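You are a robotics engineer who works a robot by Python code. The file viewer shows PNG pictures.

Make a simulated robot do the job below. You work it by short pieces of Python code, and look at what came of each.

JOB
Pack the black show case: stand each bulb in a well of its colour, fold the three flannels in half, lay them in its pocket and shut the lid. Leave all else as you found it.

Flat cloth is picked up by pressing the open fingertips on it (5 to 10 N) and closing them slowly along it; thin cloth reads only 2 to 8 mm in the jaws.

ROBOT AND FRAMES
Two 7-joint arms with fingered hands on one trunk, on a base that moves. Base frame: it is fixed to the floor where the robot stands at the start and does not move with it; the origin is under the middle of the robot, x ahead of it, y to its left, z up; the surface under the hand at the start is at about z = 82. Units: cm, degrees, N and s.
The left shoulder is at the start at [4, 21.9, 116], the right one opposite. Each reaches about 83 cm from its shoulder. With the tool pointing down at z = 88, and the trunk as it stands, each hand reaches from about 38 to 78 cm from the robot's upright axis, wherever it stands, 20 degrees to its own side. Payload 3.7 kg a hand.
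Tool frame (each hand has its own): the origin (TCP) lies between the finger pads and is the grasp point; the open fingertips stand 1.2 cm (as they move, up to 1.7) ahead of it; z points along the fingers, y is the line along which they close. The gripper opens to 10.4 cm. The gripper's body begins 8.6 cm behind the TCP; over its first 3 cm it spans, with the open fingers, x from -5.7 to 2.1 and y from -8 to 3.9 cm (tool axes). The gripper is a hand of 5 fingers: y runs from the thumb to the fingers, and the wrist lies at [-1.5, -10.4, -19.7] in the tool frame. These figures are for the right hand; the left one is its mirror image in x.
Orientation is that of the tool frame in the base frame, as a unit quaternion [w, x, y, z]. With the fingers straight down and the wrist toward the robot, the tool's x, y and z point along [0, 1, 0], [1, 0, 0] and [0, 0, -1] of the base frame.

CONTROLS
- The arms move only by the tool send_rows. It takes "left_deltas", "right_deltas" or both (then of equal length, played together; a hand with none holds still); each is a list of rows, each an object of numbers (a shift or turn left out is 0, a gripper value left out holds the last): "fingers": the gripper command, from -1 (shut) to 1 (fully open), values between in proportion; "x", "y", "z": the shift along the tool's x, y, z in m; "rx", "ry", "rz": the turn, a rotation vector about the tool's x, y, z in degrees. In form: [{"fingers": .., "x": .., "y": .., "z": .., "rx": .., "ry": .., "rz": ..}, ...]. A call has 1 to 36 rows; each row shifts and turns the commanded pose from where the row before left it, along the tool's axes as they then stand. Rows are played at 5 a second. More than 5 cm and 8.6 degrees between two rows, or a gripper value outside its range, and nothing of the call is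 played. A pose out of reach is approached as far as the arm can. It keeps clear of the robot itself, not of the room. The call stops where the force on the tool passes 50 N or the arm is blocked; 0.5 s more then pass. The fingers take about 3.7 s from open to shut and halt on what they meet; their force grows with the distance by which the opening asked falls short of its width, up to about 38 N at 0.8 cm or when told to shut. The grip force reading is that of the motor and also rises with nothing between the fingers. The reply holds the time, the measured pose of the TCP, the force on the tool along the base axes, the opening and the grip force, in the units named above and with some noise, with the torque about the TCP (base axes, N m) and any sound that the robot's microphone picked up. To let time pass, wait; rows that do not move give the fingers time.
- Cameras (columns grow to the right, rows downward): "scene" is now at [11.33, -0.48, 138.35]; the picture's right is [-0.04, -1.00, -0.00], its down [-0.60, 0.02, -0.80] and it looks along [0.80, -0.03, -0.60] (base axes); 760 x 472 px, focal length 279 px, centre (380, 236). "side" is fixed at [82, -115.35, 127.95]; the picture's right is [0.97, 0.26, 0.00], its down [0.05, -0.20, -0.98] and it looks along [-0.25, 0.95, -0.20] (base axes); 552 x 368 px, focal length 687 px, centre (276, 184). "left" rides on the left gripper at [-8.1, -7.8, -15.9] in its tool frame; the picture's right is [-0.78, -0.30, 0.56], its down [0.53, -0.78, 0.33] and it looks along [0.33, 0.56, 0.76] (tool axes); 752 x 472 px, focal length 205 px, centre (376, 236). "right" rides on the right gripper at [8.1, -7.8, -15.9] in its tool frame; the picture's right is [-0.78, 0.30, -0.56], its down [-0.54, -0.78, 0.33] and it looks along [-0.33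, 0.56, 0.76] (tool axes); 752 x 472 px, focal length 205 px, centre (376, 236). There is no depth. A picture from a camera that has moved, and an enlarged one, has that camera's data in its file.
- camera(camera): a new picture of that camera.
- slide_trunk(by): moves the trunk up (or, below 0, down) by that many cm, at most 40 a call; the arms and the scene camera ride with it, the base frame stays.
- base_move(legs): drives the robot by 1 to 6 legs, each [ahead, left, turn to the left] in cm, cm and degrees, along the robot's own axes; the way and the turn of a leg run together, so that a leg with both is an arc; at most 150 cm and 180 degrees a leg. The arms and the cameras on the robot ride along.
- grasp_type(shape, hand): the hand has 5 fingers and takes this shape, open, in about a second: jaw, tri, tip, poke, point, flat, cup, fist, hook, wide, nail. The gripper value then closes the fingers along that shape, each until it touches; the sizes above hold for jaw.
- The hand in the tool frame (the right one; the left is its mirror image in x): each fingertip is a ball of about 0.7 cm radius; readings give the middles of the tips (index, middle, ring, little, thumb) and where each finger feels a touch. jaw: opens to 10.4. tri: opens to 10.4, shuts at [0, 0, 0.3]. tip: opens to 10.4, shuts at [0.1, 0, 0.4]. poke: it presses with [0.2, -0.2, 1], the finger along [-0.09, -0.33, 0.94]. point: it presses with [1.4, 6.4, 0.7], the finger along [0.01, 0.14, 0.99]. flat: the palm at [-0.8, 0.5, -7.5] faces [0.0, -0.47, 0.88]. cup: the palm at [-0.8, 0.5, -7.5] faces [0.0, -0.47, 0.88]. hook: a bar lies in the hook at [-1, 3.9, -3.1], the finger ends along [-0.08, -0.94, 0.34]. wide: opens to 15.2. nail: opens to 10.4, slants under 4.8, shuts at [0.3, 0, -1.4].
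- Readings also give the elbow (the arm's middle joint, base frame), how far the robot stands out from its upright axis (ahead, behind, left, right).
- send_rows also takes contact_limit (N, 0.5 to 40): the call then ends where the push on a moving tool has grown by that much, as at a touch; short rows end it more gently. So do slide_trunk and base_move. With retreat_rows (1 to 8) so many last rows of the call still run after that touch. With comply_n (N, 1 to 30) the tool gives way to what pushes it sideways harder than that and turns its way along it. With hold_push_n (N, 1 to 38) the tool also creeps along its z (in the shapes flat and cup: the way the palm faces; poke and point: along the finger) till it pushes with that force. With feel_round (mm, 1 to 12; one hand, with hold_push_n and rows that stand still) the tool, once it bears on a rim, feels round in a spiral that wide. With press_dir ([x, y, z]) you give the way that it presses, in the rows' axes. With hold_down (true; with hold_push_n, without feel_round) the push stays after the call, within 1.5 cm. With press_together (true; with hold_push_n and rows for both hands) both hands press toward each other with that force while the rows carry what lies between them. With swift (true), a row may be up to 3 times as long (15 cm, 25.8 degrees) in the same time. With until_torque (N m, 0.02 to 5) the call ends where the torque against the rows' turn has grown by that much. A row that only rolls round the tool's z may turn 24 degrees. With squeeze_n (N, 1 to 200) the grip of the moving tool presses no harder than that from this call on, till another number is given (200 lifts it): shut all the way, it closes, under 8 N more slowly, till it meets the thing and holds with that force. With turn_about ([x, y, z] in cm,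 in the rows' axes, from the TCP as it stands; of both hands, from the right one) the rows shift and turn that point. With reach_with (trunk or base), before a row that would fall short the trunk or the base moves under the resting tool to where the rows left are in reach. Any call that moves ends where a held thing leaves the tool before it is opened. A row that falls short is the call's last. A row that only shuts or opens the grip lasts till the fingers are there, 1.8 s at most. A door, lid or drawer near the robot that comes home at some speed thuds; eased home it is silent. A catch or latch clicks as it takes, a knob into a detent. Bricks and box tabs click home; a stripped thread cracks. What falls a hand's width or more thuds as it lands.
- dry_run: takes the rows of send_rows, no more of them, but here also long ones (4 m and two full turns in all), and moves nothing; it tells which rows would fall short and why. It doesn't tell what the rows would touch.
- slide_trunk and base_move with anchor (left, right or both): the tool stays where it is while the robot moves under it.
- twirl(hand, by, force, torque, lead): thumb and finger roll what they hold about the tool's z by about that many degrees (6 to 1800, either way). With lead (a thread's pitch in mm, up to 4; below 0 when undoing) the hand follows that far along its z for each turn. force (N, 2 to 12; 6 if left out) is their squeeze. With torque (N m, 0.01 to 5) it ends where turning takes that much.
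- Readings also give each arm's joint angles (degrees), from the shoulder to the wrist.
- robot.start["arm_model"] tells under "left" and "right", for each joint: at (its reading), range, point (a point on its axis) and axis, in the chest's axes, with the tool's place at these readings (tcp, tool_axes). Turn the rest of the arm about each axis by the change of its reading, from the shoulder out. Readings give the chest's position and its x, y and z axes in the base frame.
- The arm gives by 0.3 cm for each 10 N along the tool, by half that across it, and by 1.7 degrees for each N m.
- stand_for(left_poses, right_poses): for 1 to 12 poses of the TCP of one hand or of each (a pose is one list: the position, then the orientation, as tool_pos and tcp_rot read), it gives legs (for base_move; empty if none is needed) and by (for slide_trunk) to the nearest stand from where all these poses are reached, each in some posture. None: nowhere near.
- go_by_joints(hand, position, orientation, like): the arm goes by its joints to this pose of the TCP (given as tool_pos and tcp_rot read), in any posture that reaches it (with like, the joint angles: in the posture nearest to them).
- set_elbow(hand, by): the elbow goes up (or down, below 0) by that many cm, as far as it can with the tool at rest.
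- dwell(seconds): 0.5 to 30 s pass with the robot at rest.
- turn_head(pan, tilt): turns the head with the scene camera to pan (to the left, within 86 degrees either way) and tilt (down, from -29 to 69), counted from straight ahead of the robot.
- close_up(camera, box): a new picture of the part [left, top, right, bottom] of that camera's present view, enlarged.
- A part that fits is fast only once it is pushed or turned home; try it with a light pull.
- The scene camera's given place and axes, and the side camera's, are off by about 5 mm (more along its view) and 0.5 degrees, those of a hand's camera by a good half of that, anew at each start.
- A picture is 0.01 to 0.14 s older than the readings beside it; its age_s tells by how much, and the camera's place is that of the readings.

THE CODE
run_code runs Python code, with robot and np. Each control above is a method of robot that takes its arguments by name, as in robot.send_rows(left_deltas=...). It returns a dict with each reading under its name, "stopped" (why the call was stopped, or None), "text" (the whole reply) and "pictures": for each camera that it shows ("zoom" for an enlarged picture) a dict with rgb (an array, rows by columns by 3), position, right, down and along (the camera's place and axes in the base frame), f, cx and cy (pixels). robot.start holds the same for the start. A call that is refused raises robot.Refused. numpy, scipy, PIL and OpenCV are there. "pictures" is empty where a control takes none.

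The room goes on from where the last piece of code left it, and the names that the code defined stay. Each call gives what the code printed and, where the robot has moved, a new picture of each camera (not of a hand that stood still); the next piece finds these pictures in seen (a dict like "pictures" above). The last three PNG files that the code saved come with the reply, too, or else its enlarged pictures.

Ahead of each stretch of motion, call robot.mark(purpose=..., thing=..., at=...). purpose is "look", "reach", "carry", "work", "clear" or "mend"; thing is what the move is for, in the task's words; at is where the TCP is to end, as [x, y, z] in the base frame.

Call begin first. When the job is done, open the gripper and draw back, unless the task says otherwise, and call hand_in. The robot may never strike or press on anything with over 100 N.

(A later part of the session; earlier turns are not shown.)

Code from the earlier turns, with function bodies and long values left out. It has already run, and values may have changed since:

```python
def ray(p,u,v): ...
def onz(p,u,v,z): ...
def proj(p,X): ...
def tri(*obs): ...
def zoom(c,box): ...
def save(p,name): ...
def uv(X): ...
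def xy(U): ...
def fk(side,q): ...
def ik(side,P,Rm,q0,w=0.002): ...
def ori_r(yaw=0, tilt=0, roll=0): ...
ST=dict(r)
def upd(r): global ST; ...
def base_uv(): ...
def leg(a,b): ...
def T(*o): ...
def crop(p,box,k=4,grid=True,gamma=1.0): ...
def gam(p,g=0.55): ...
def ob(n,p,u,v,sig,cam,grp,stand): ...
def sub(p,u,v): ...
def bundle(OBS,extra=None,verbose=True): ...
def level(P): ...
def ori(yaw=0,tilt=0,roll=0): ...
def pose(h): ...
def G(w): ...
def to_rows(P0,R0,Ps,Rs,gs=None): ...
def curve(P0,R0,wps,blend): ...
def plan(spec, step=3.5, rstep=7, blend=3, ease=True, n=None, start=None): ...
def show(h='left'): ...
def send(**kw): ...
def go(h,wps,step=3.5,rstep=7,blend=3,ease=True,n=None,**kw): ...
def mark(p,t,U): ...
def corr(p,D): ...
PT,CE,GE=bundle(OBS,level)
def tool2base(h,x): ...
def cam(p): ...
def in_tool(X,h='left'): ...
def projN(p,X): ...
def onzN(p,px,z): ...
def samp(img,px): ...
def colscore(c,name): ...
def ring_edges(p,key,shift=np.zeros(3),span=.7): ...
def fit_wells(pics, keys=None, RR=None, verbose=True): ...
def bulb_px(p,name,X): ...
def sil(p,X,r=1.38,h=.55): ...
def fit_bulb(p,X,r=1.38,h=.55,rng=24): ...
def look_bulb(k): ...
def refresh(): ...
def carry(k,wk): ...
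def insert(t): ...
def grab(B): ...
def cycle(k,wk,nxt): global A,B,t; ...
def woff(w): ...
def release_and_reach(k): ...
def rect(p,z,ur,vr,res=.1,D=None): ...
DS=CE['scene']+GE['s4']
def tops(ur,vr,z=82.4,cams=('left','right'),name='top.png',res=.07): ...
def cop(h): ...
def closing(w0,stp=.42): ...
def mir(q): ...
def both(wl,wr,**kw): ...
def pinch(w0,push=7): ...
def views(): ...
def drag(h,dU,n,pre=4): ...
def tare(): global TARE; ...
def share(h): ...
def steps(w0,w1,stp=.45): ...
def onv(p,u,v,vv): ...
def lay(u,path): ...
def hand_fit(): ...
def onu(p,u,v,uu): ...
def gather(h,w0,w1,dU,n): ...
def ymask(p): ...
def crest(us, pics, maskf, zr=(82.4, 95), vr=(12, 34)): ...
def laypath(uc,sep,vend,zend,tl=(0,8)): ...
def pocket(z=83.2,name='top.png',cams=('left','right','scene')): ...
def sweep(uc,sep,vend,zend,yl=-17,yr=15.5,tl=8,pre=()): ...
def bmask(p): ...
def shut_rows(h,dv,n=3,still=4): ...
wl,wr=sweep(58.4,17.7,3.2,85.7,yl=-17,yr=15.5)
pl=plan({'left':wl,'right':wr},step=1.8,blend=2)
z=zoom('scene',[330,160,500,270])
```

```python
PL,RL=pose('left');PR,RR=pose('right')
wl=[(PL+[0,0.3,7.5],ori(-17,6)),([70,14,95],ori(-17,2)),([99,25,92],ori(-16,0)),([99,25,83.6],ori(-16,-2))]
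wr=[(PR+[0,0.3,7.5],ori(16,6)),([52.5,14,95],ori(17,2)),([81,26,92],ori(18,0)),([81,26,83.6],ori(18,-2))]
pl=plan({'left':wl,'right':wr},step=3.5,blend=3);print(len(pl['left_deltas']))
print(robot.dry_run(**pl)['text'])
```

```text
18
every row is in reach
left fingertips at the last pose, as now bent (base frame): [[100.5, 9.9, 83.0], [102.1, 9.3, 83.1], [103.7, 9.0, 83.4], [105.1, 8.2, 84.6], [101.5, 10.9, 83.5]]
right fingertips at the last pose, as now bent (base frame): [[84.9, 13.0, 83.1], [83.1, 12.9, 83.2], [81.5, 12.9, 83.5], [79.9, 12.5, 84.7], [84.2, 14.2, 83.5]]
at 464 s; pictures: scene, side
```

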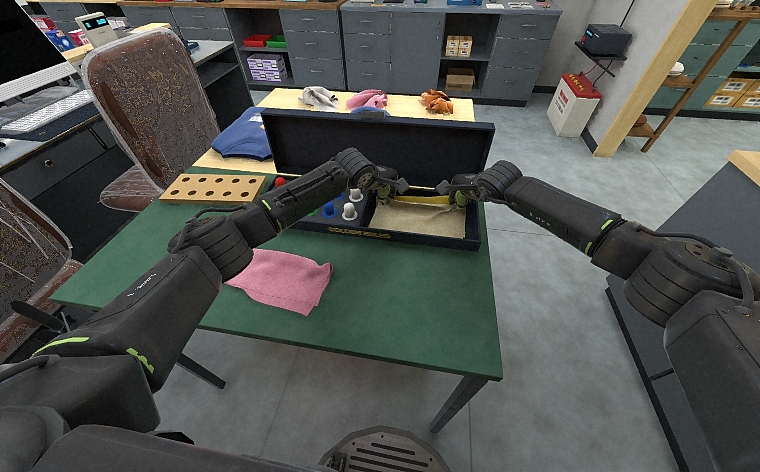

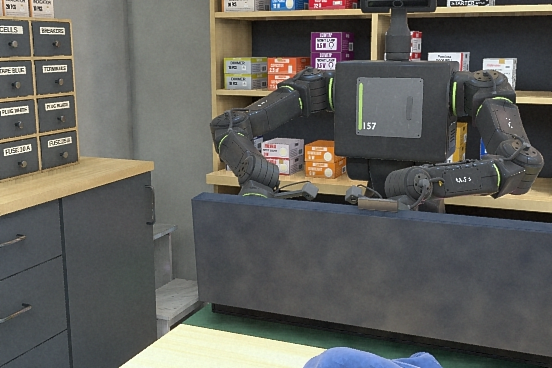

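```python
mark('clear','beige flannel',PL+[0,0,7])
r=send(left_deltas=[dict(fingers=G(3.6),z=-.0015)]*5,right_deltas=[dict(fingers=G(3.6),z=-.0015)]*5)
PL,RL=pose('left');PR,RR=pose('right')
mark('reach','pink flannel',[99,25,92])
r=both([(PL+[0,0.3,7],ori(-17,6),G(3.6)),([71,15,95],ori(-17,2),G(6)),([88,24,95],ori(-17,0),G(6)),([99,25.5,92],ori(-17,0),G(6))],
       [(PR+[0,0.3,7],ori(16,6),G(3.6)),([53.2,15,95],ori(17,2),G(6)),([70,24.5,95],ori(18,0),G(6)),([81,26.5,92],ori(18,0),G(6))],step=3.5,blend=3)
pocket(z=83.8,name='a.png',cams=('scene',))
tops((72,108),(16,42),cams=('left','right'),res=.06)
z=zoom('scene',[205,215,365,335]);save(gam(z,.9),'b.png')
for h in('left','right'): print(ST[h+'_joint angles'],uv(ST[h+'_elbow']))
```

```text
left t 465.2 P [67.35  3.29 86.43] ytr [-17.05   7.9   -0.11] F [ 0.26 -0.37  1.1 ] open 3.62 gf 0.1 stop None
right t 465.2 P [49.55  3.19 86.35] ytr [15.54  7.94  0.18] F [ 0.45 -0.34 -1.3 ] open 3.62 gf 0.1 stop None
   > left joints allow a turn about the tool's z of: [50.0, -80.0]
   > right joints allow a turn about the tool's z of: [70.0, -10.0]
left t 469.6 P [98.89 25.59 91.84] ytr [-16.76   0.34   0.07] F [ 0.2  -0.68  0.5 ] open 5.94 gf 0.2 stop None
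right t 469.6 P [81.13 26.48 92.  ] ytr [17.72  0.33 -0.14] F [ 0.34 -0.25 -0.9 ] open 5.97 gf 0.0 stop None
   > left joints allow a turn about the tool's z of: [160.0, -170.0]
   > right joints allow a turn about the tool's z of: [10.0, -50.0]
[50.9, 83.7, -56.3, 104.2, 82.5, -48.6, 3.5] [110.83  63.68 114.1 ]
[80.8, -17.2, -88.9, 71.5, -135.3, 79.2, -105.9] [ 46.91  39.   111.7 ]
at 470 s; pictures: scene, right, left, side, a.png, top.png, b.png
```

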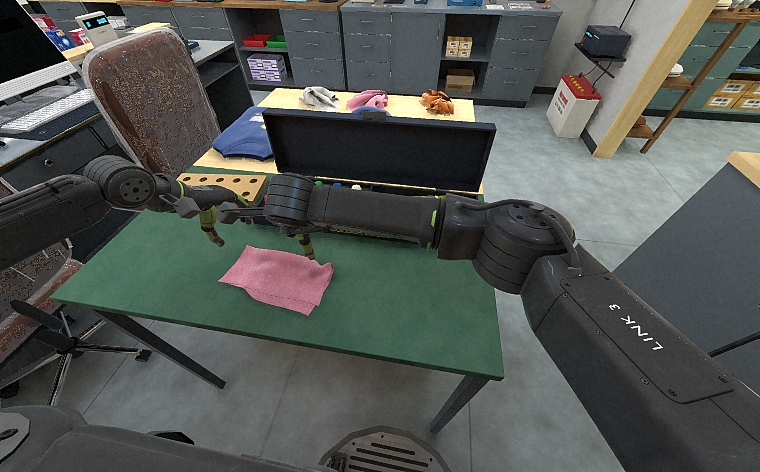

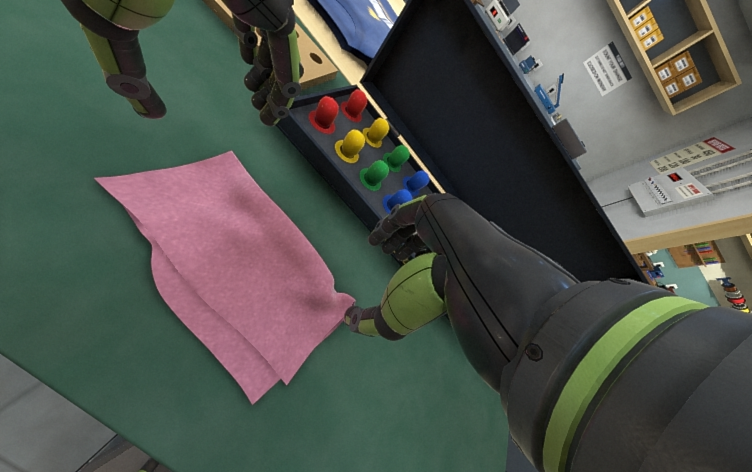

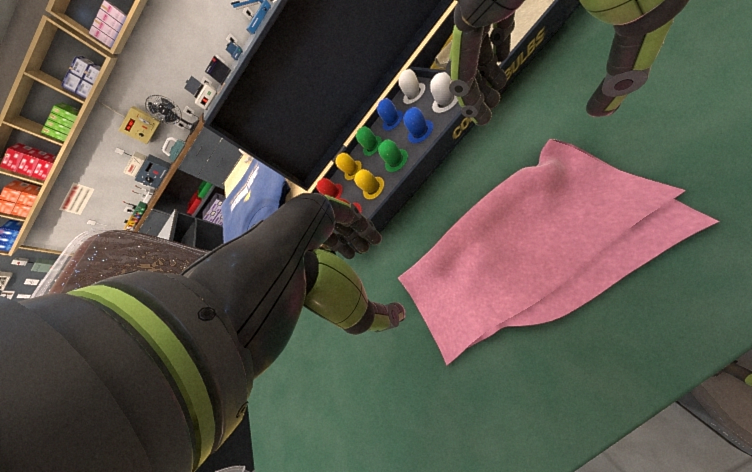

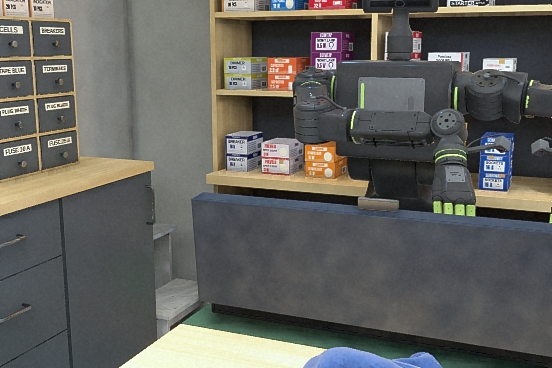

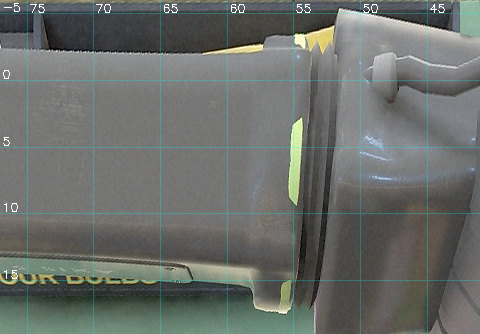

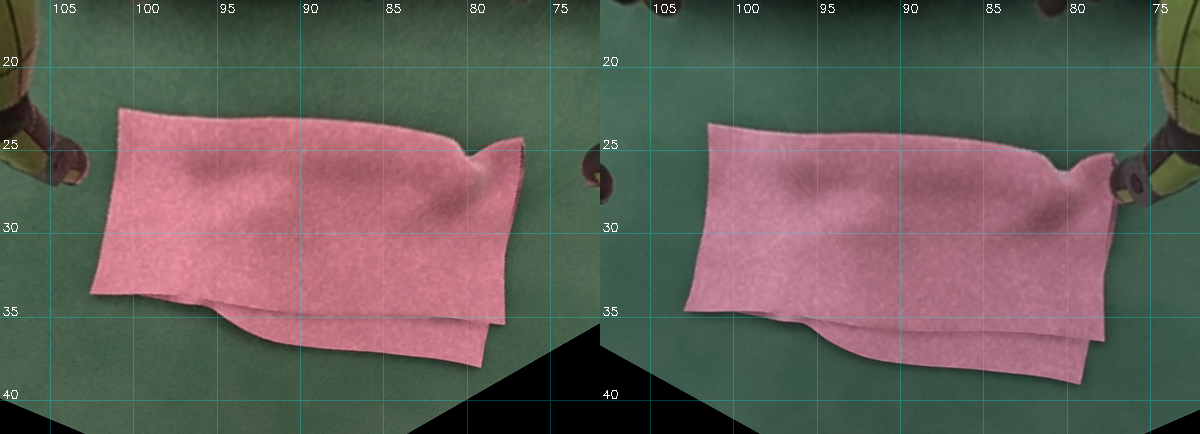

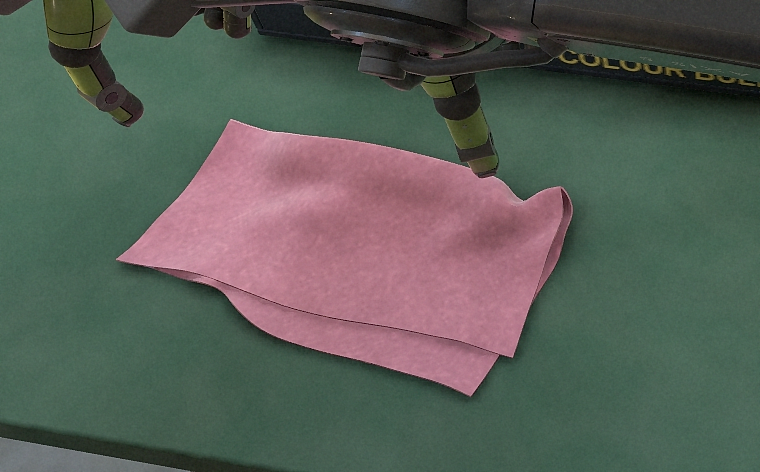

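```python
RL=ori(-24,-1.5);RR=ori(16,-1.5);th=np.array([0,-3.9,0.3])
PLt=np.array([99.4,26.5,83.6])-RL@th;PRt=np.array([81.1,28.1,83.6])-RR@th
print(PLt,PRt)
wl=[(PLt+[0,0,2.2],RL,G(6.4)),(PLt,RL,G(6.4))];wr=[(PRt+[0,0,2.2],RR,G(6.4)),(PRt,RR,G(6.4))]
t=robot.dry_run(**plan({'left':wl+[(PLt+[1,4.4,0],RL)],'right':wr+[(PRt+[-.6,5.9,0],RR)]},step=2.2,blend=1))['text'];print(t.split('\n')[0])
if t.startswith('every row'):
    mark('reach','pink flannel',PLt)
    r=both(wl,wr,step=2.2,blend=1)
    mark('work','pink flannel',PLt+[1,4.2,0])
    r=send(left_deltas=[{}]*3+gather('left',6.4,2.8,[1.0,4.0,0],12),right_deltas=[{}]*3+gather('right',6.4,2.8,[-.5,5.5,0],12),hold_push_n=6,squeeze_n=15)
    views()
    z=zoom('scene',[205,215,365,335]);save(gam(z,.9),'b.png')
    tops((72,108),(16,42),cams=('left','right'),res=.06)
    for h in('left','right'):
        P,R=pose(h);print(h,np.array(ST[h+'_fingertips'])@R.T+P)
```

```text
[97.81 22.93 83.8 ] [82.18 24.34 83.8 ]
every row is in reach
left t 471.4 P [97.88 22.93 83.8 ] ytr [-24.1   -1.5   -0.19] F [ 0.4  -0.65  0.7 ] open 6.37 gf 0.1 stop None
right t 471.4 P [82.22 24.46 83.74] ytr [16.23 -1.72  0.12] F [ 0.45 -0.34 -0.8 ] open 6.4 gf 0.1 stop None
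   > left joints allow a turn about the tool's z of: [140.0, -190.0]
   > right joints allow a turn about the tool's z of: [0.0, -40.0]
left t 474.9 P [98.77 26.91 83.28] ytr [-23.96  -1.13  -0.21] F [-0.66 -2.42  3.9 ] open 2.32 gf 4.7 stop None
right t 474.9 P [81.85 29.76 83.38] ytr [16.11 -1.24  0.32] F [ 0.82 -2.21  2.  ] open 2.81 gf 14.2 stop None
   > left_touch: [[-1.0, 1.53, 1.1], -, -, -, -]
   > right_touch: [[1.0, 2.04, 1.12], -, -, -, -]
   > left joints allow a turn about the tool's z of: [160.0, -170.0]
   > right joints allow a turn about the tool's z of: [10.0, -50.0]
left [[ 97.59  25.83  82.98]
 [ 98.98  24.65  83.08]
 [100.53  24.24  83.27]
 [101.81  23.42  84.39]
 [ 98.91  27.44  83.31]]
right [[83.   28.   83.03]
 [81.42 27.41 83.05]
 [79.77 27.09 83.33]
 [78.34 26.42 84.57]
 [81.67 30.67 83.4 ]]
at 476 s; pictures: scene, right, left, side, a.png, b.png, top.png
```

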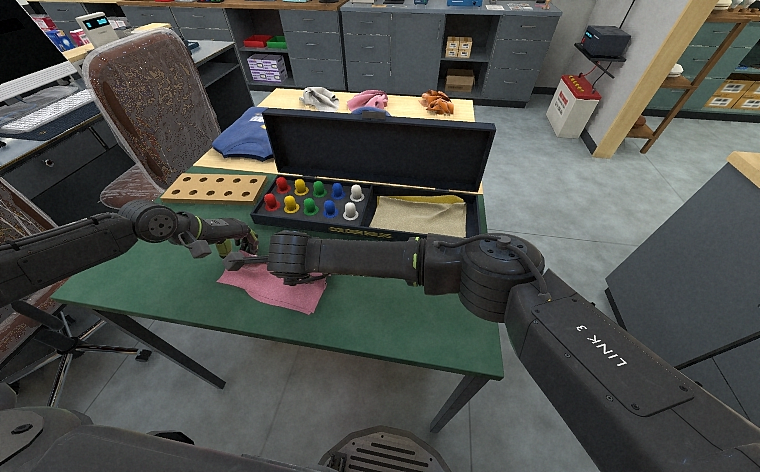

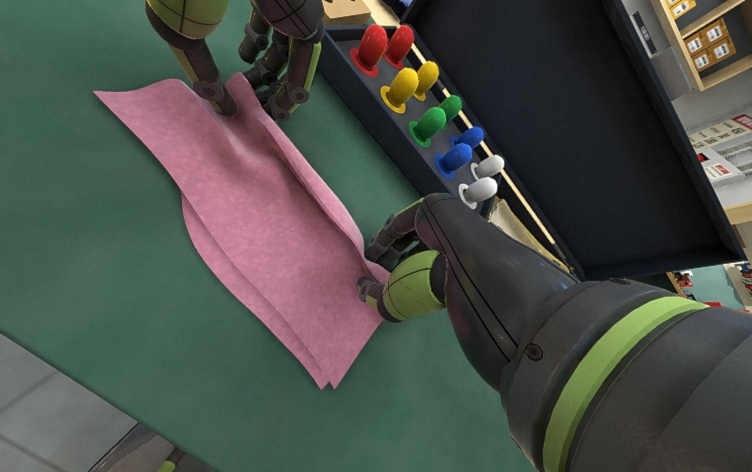

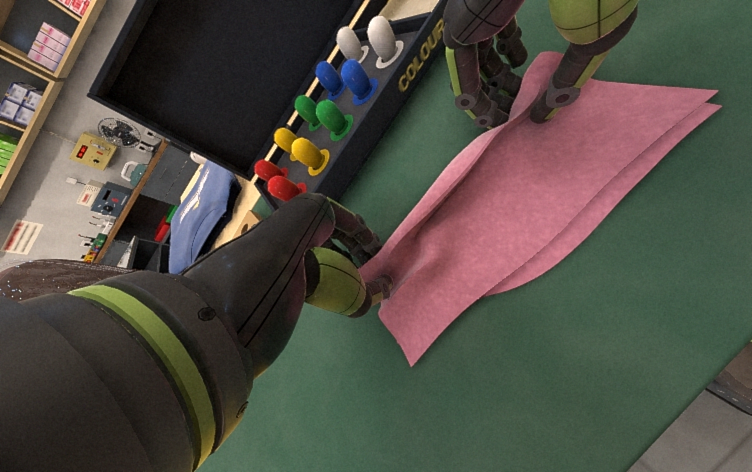

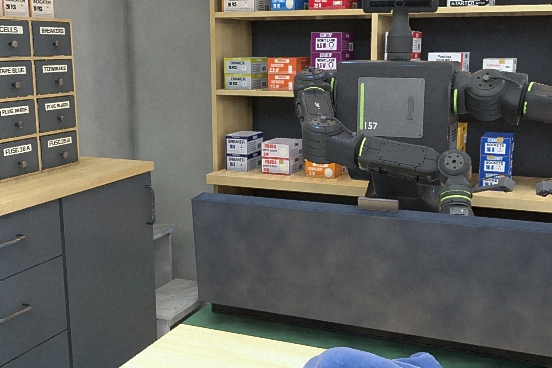

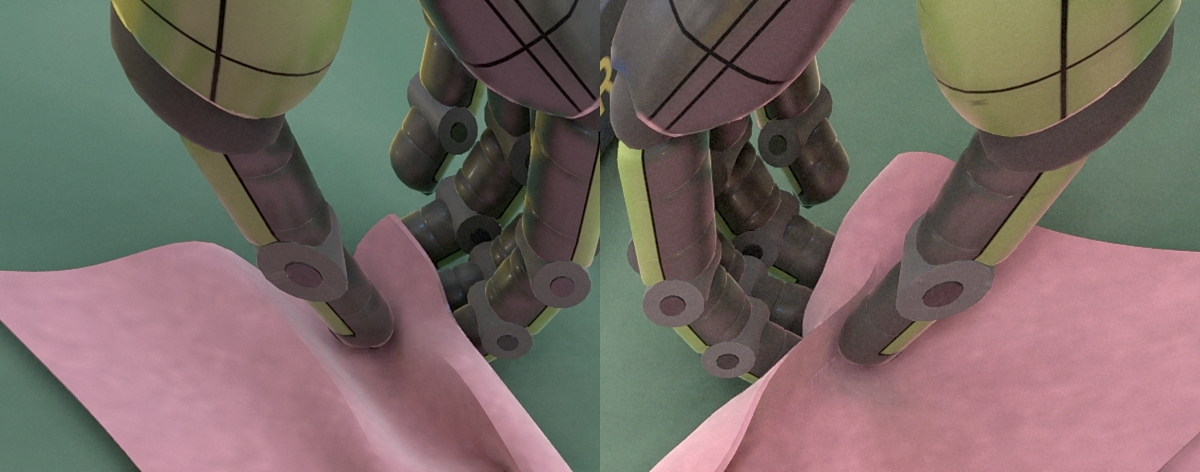

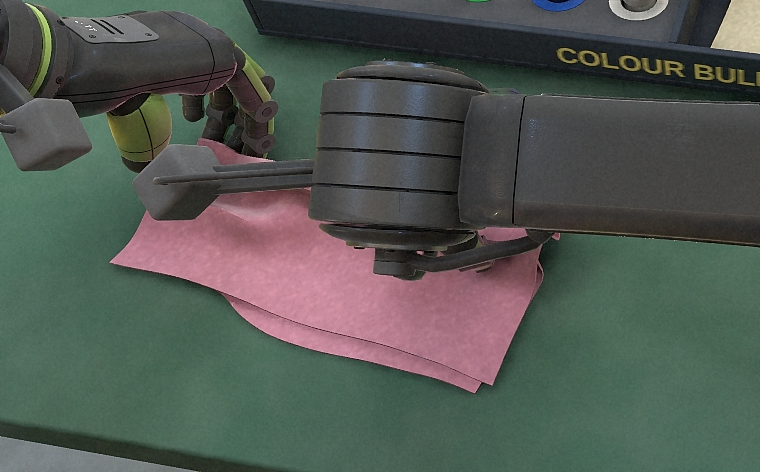

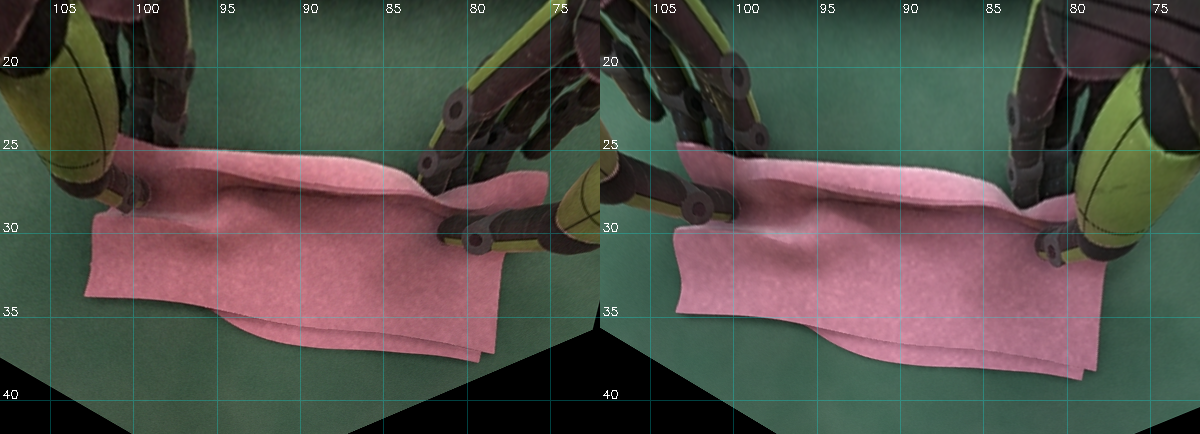

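```python
r=send(left_deltas=shut_rows('left',-.2),right_deltas=shut_rows('right',-.3),hold_push_n=5,squeeze_n=15)
views()
tops((72,108),(16,42),cams=('left','right'),res=.06)
for h in('left','right'):
    P,R=pose(h);print(h,np.array(ST[h+'_fingertips'])@R.T+P)
pocket(z=83.8,name='b.png',cams=('scene',))
```

```text
left t 477.6 P [98.8  26.73 83.33] ytr [-24.1   -1.17  -0.1 ] F [-0.58 -1.6   6.  ] open 1.35 gf 14.4 stop None
right t 477.6 P [81.86 29.57 83.36] ytr [16.24 -1.35  0.44] F [ 1.05 -1.67  5.7 ] open 1.19 gf 15.3 stop None
   > left_mean force: [-0.66, -0.68, 4.95]
   > left_touch: [[-0.96, 1.14, 1.11], [0.77, 1.18, 1.03], -, -, -]
   > right_mean force: [0.86, -2.06, 4.93]
   > right_touch: [[0.95, 1.27, 1.1], -, -, -, -]
   > left joints allow a turn about the tool's z of: [150.0, -170.0]
   > right joints allow a turn about the tool's z of: [10.0, -50.0]
left [[ 97.76  25.97  83.03]
 [ 99.18  24.9   83.06]
 [100.88  24.73  83.34]
 [102.2   23.84  84.59]
 [ 98.7   27.34  83.31]]
right [[82.84 28.57 83.04]
 [81.18 28.11 83.04]
 [79.54 27.98 83.3 ]
 [77.97 27.3  84.43]
 [82.03 29.94 83.33]]
at 478 s; pictures: scene, right, left, side, a.png, top.png, b.png
```

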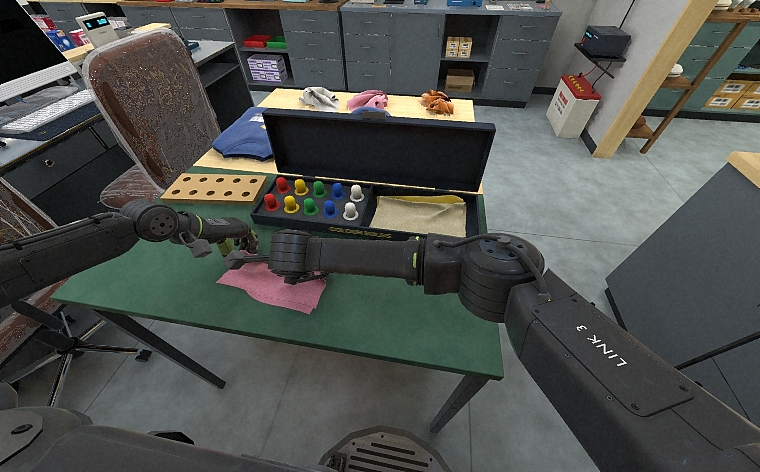

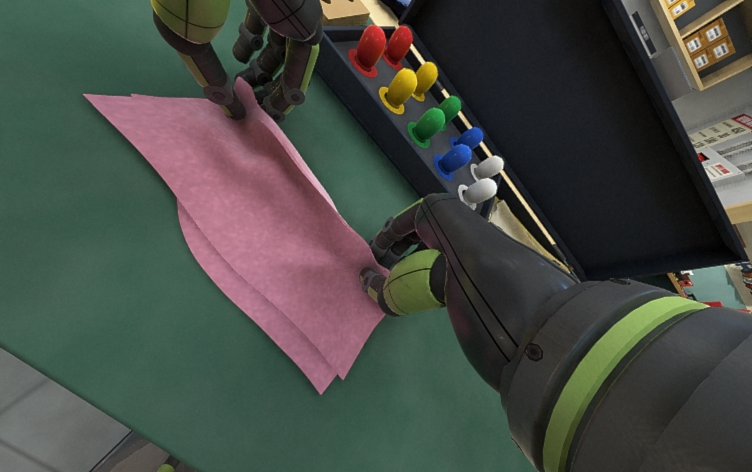

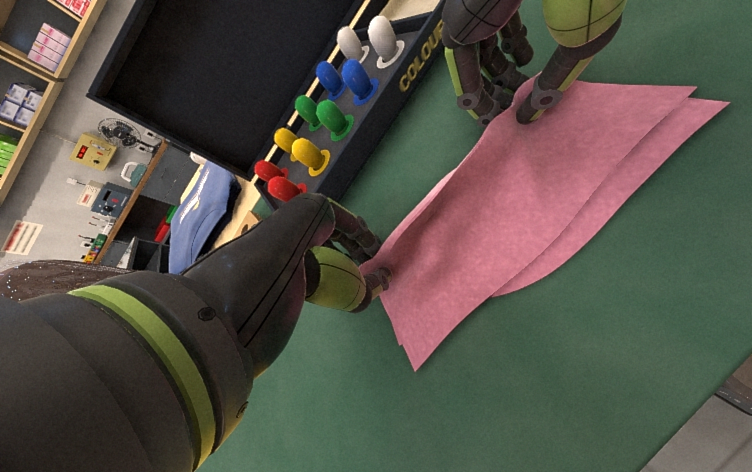

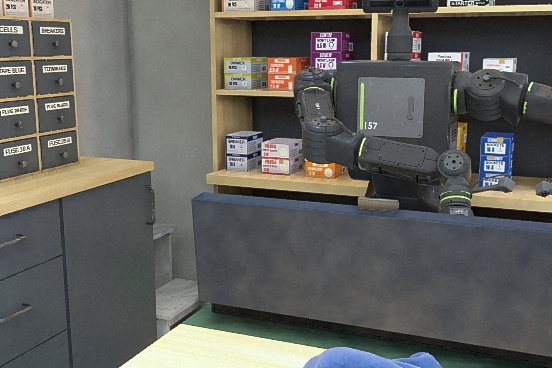

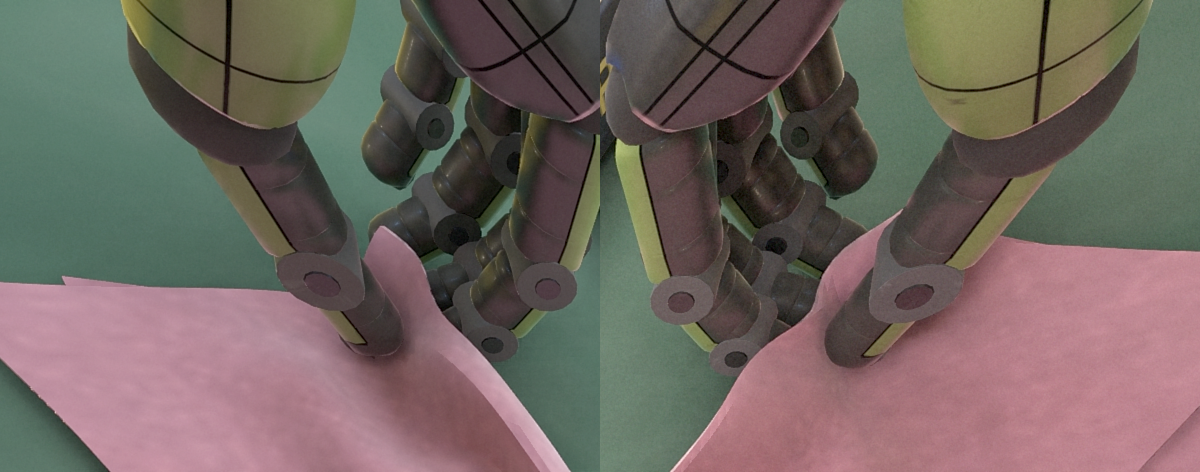

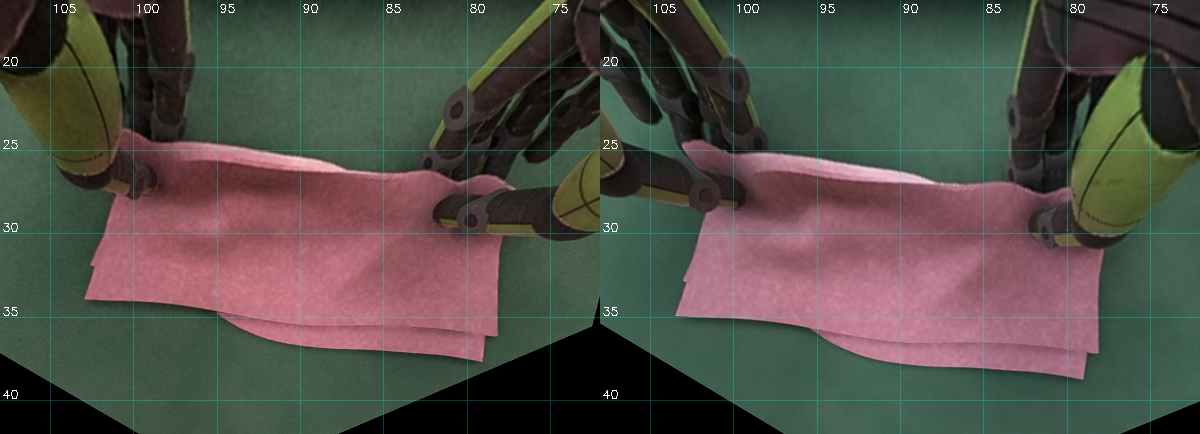

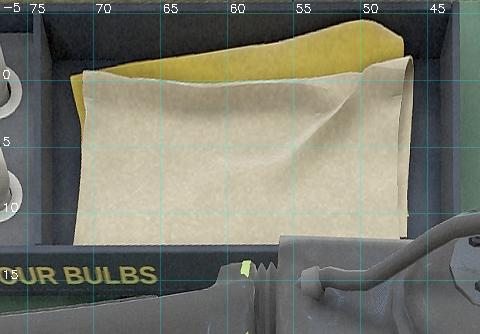

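```python
mark('carry','pink flannel',[67,3.5,86.3])
wl=[([98.8,27,88],ori(-23,0)),([98.3,28,96],ori(-19,0)),([90,27.5,97.5],ori(-17,0)),([70,24,97],ori(-17,0)),([66.95,21.5,95.8],ori(-17,1))]
wr=[([81.8,29.2,88],ori(17,0)),([81.2,28.3,96],ori(19,0)),([72.9,27.5,97.5],ori(19,0)),([52.9,24,97],ori(18,0)),([49.85,21.5,95.8],ori(17,1))]
pl=plan({'left':wl,'right':wr},step=2.4,blend=3);print(len(pl['left_deltas']))
t=robot.dry_run(**pl)['text'];print(t.split('\n')[0])
if t.startswith('every row'):
    r=send(**pl)
    views()
    z=zoom('scene',[320,170,490,290]);save(gam(z,.8),'b.png')
```

```text
21
every row is in reach
left t 483.1 P [66.98 21.61 95.5 ] ytr [-16.76   0.67   0.15] F [-0.21 -0.64  0.6 ] open 0.89 gf 15.1 stop None
right t 483.1 P [49.69 21.55 95.62] ytr [16.92  0.68 -0.17] F [ 1.16 -0.34 -1.4 ] open 0.65 gf 14.9 stop None
   > left joints allow a turn about the tool's z of: [200.0, -150.0]
   > right joints allow a turn about the tool's z of: [320.0, -30.0]
at 484 s; pictures: scene, right, left, side, a.png, b.png
```

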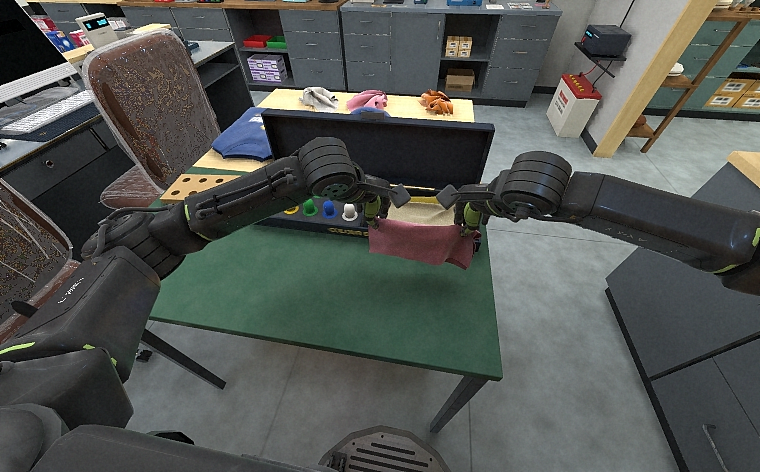

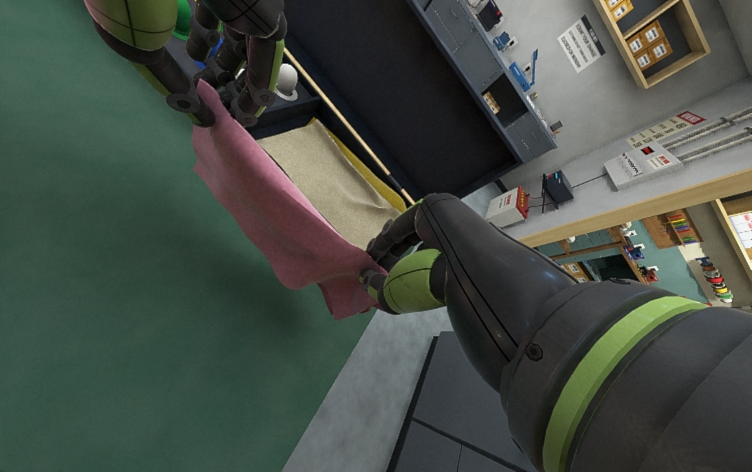

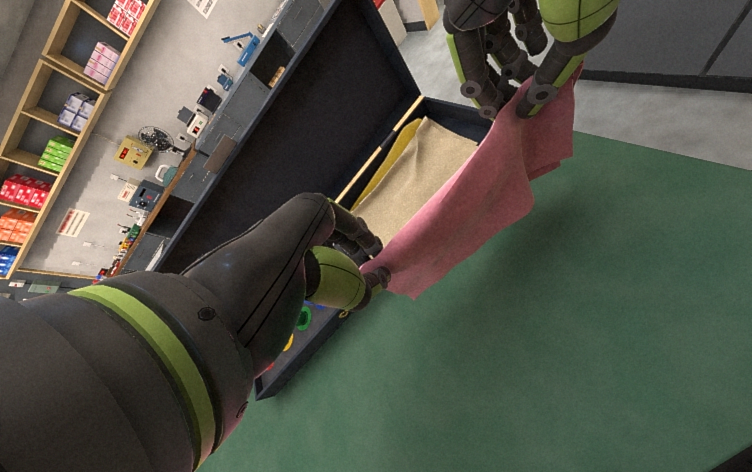

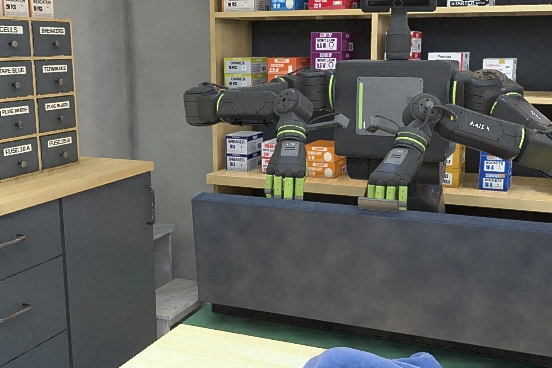

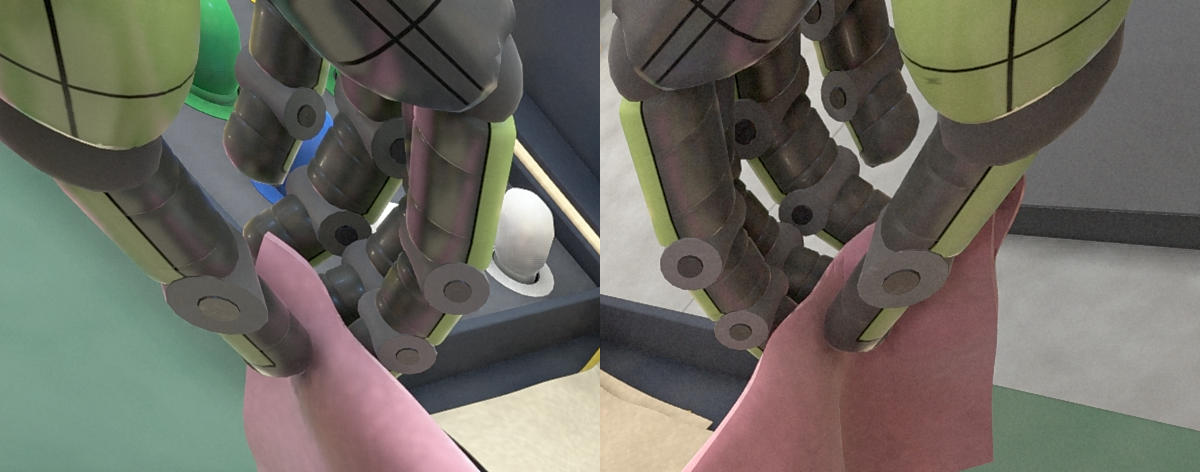

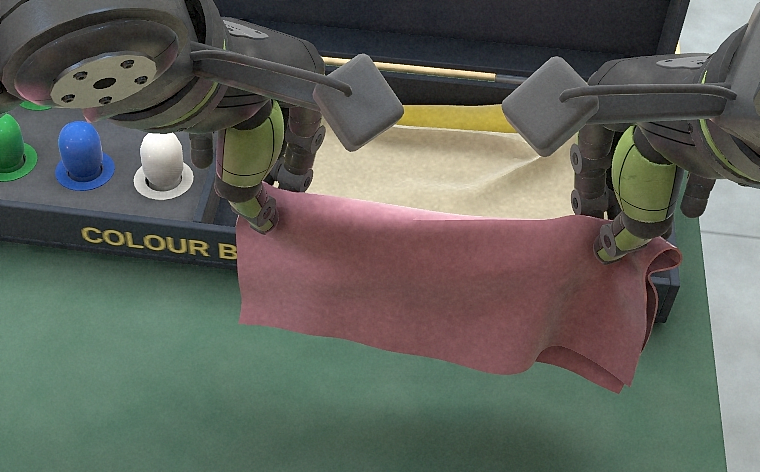

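```python
wl,wr=sweep(58.9,17.1,4.4,86.2,yl=-17,yr=16)
for w in (wl,wr):
    w[0][0][2]=92.8;w[1][0][2]=90.2
mark('carry','pink flannel',wl[-1][0])
r=both(wl,wr,step=1.8,blend=2)
pocket(z=84)
z=zoom('scene',[330,160,500,270]);save(gam(z,.7),'b.png')
```

```text
left t 487.8 P [67.42  4.38 86.16] ytr [-17.17   7.76  -0.02] F [-0.18 -0.83  0.9 ] open 0.86 gf 15.3 stop None
right t 487.8 P [50.42  4.43 86.21] ytr [16.24  7.94  0.13] F [ 0.74 -0.2  -0.7 ] open 0.62 gf 15.0 stop None
   > left joints allow a turn about the tool's z of: [50.0, -80.0]
   > right joints allow a turn about the tool's z of: [80.0, -10.0]
at 488 s; pictures: scene, right, left, side, top.png, b.png
```

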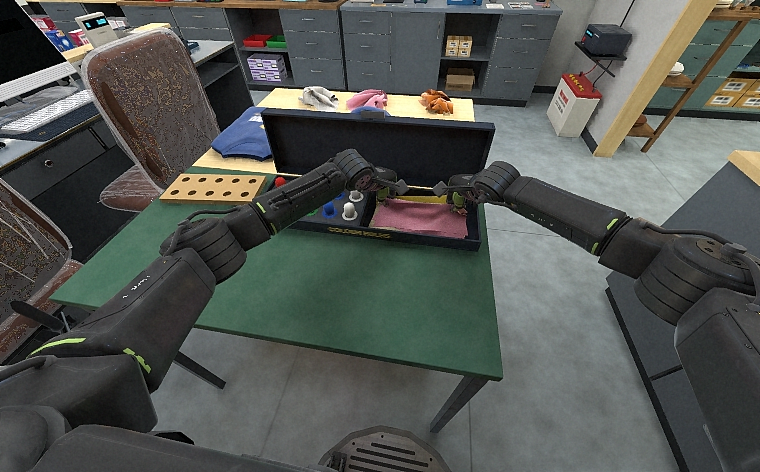

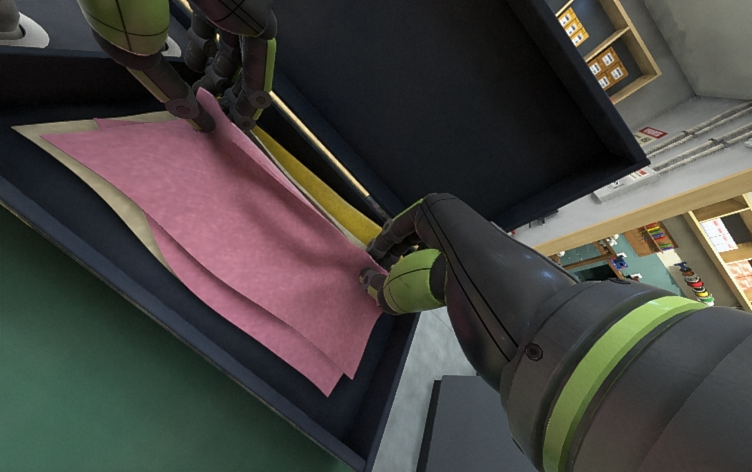

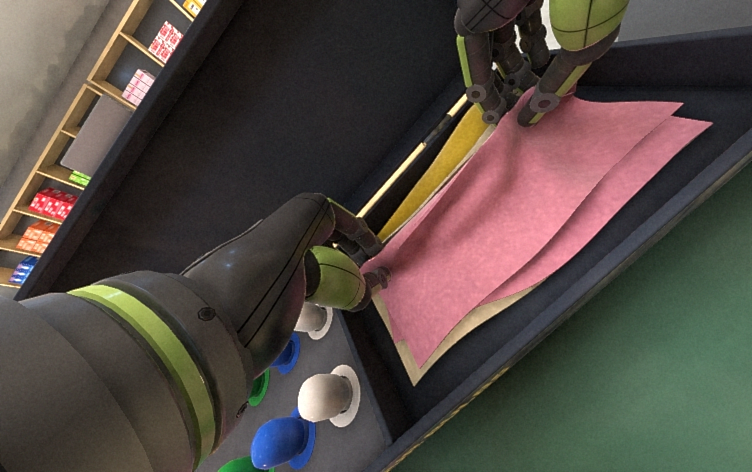

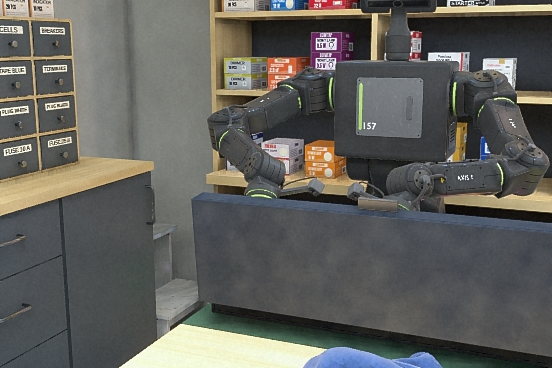

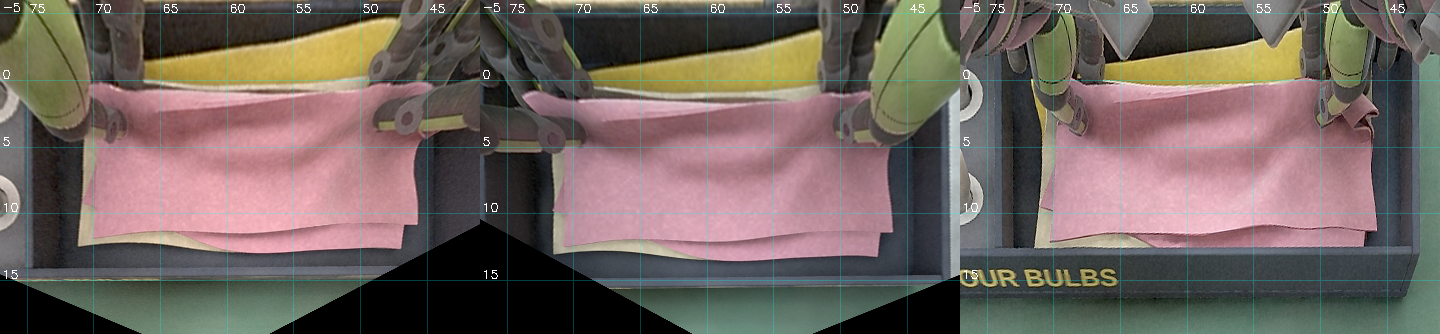

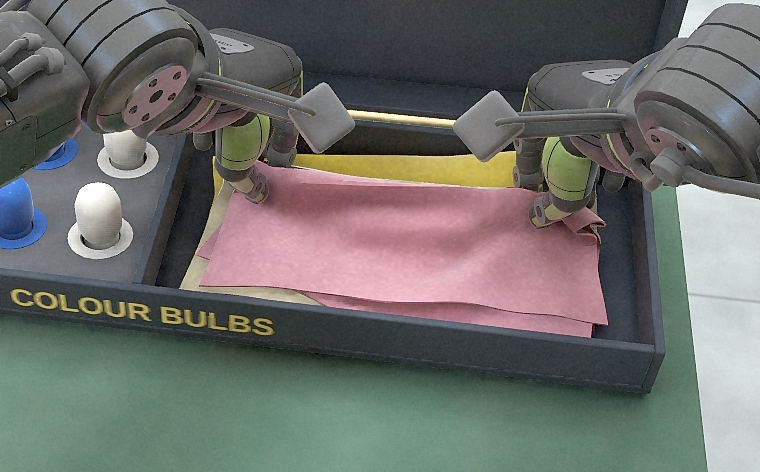

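```python
PL,RL=pose('left');PR,RR=pose('right')
mark('clear','pink flannel',PL+[1,5,9])
r=send(left_deltas=[dict(fingers=G(4),z=-.0015)]*5,right_deltas=[dict(fingers=G(4),z=-.0015)]*5)
PL,RL=pose('left');PR,RR=pose('right')
r=both([(PL+[0,0.3,5],ori(-17,6),G(4)),([68.5,9,95],ori(-17,3),G(4))],
       [(PR+[0,0.3,5],ori(16,6),G(4)),([49,9,95],ori(16,3),G(4))],step=2.6,blend=2)
pocket(z=84)
z=zoom('scene',[350,170,490,260]);save(gam(z,.7),'b.png')
```

```text
left t 489.4 P [67.47  4.46 86.84] ytr [-17.03   7.76  -0.03] F [ 0.67 -0.41  0.9 ] open 4.0 gf 0.1 stop None
right t 489.4 P [50.29  4.47 86.99] ytr [16.24  8.06  0.12] F [ 0.48 -0.54 -1.4 ] open 3.92 gf 0.1 stop None
   > left joints allow a turn about the tool's z of: [50.0, -80.0]
   > right joints allow a turn about the tool's z of: [80.0, -10.0]
left t 491.1 P [68.48  9.02 95.02] ytr [-16.98   3.22  -0.22] F [ 0.61 -0.72  0.5 ] open 4.0 gf 0.0 stop None
right t 491.1 P [49.11  9.05 94.95] ytr [15.54  2.97 -0.19] F [ 0.34 -0.25 -1.1 ] open 3.92 gf 0.0 stop None
   > left joints allow a turn about the tool's z of: [80.0, -110.0]
   > right joints allow a turn about the tool's z of: [100.0, -20.0]
at 491 s; pictures: scene, right, left, side, top.png, b.png
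```

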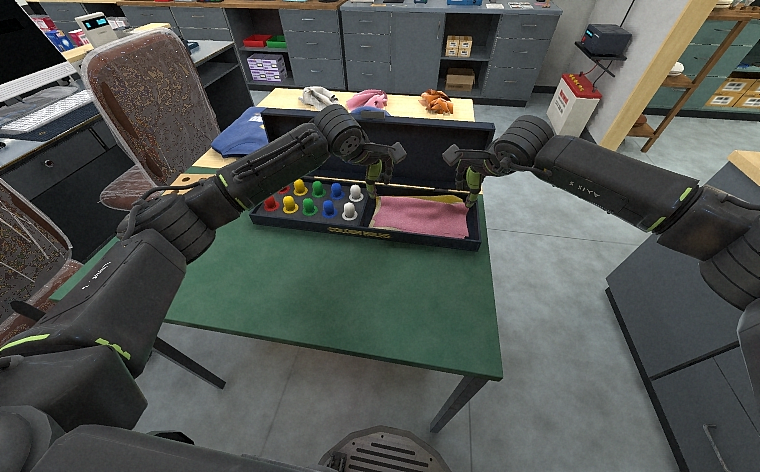

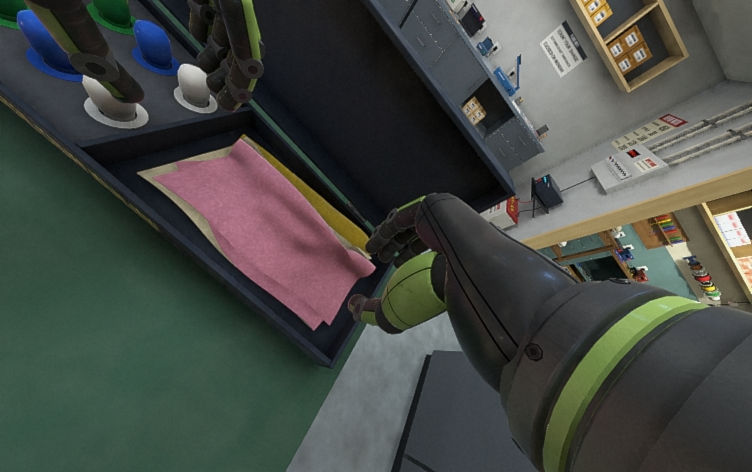

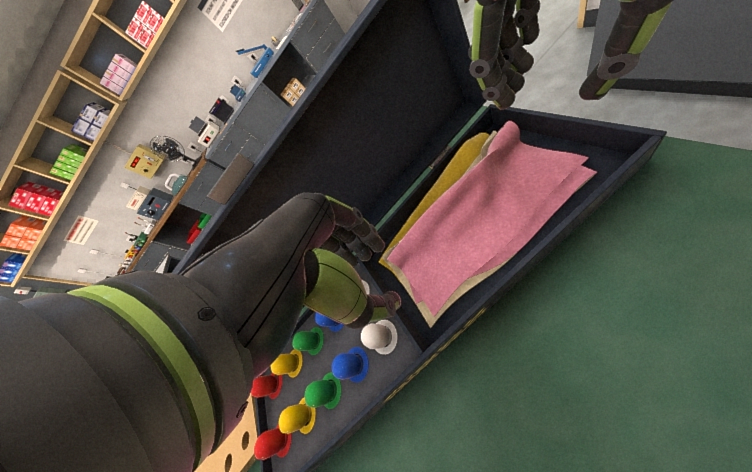

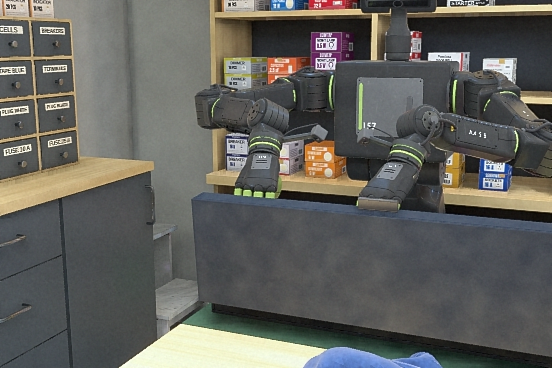

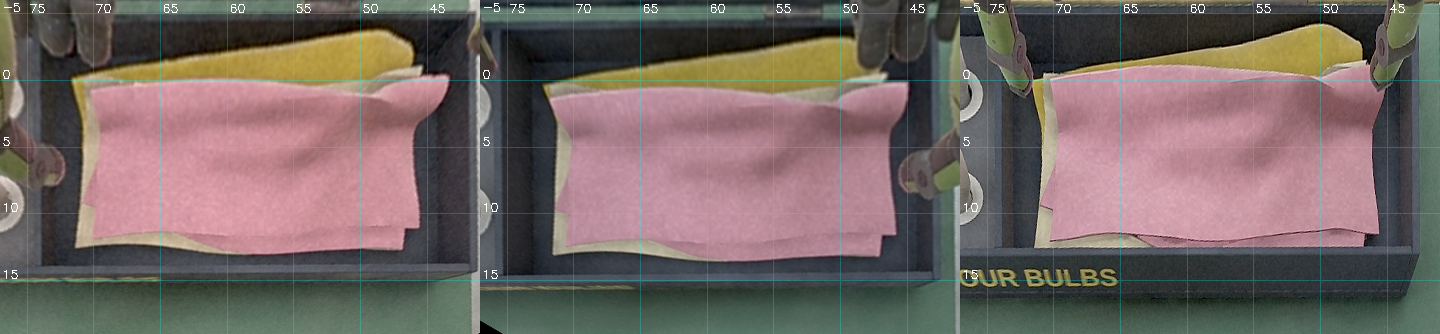

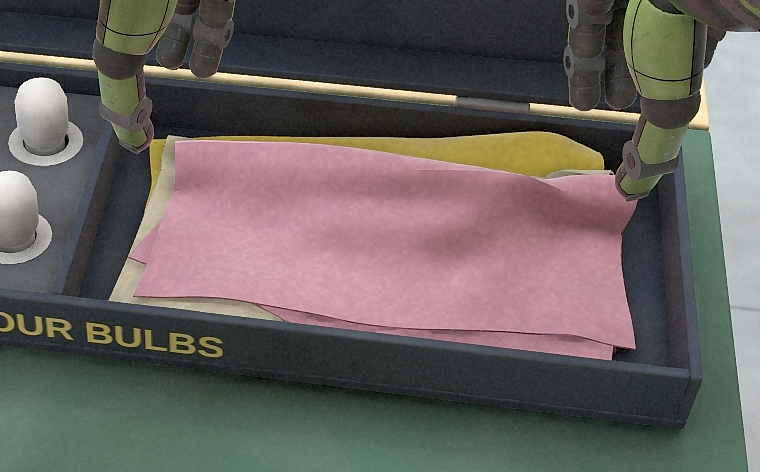

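```python
zr=corr(zoom('right',[120,110,400,340]),CE['right']);zl=corr(zoom('left',[370,100,620,340]),CE['left']);zs=corr(zoom('scene',[360,180,480,250]),DS)
save(gam(zr,.6),'a.png');save(gam(zl,.6),'b.png');save(gam(zs,.7),'c.png')
print(zr['rgb'].shape,zl['rgb'].shape,zs['rgb'].shape)
```

```text
(472, 752, 3) (472, 752, 3) (472, 760, 3)
at 491 s; pictures: a.png, b.png, c.png
```

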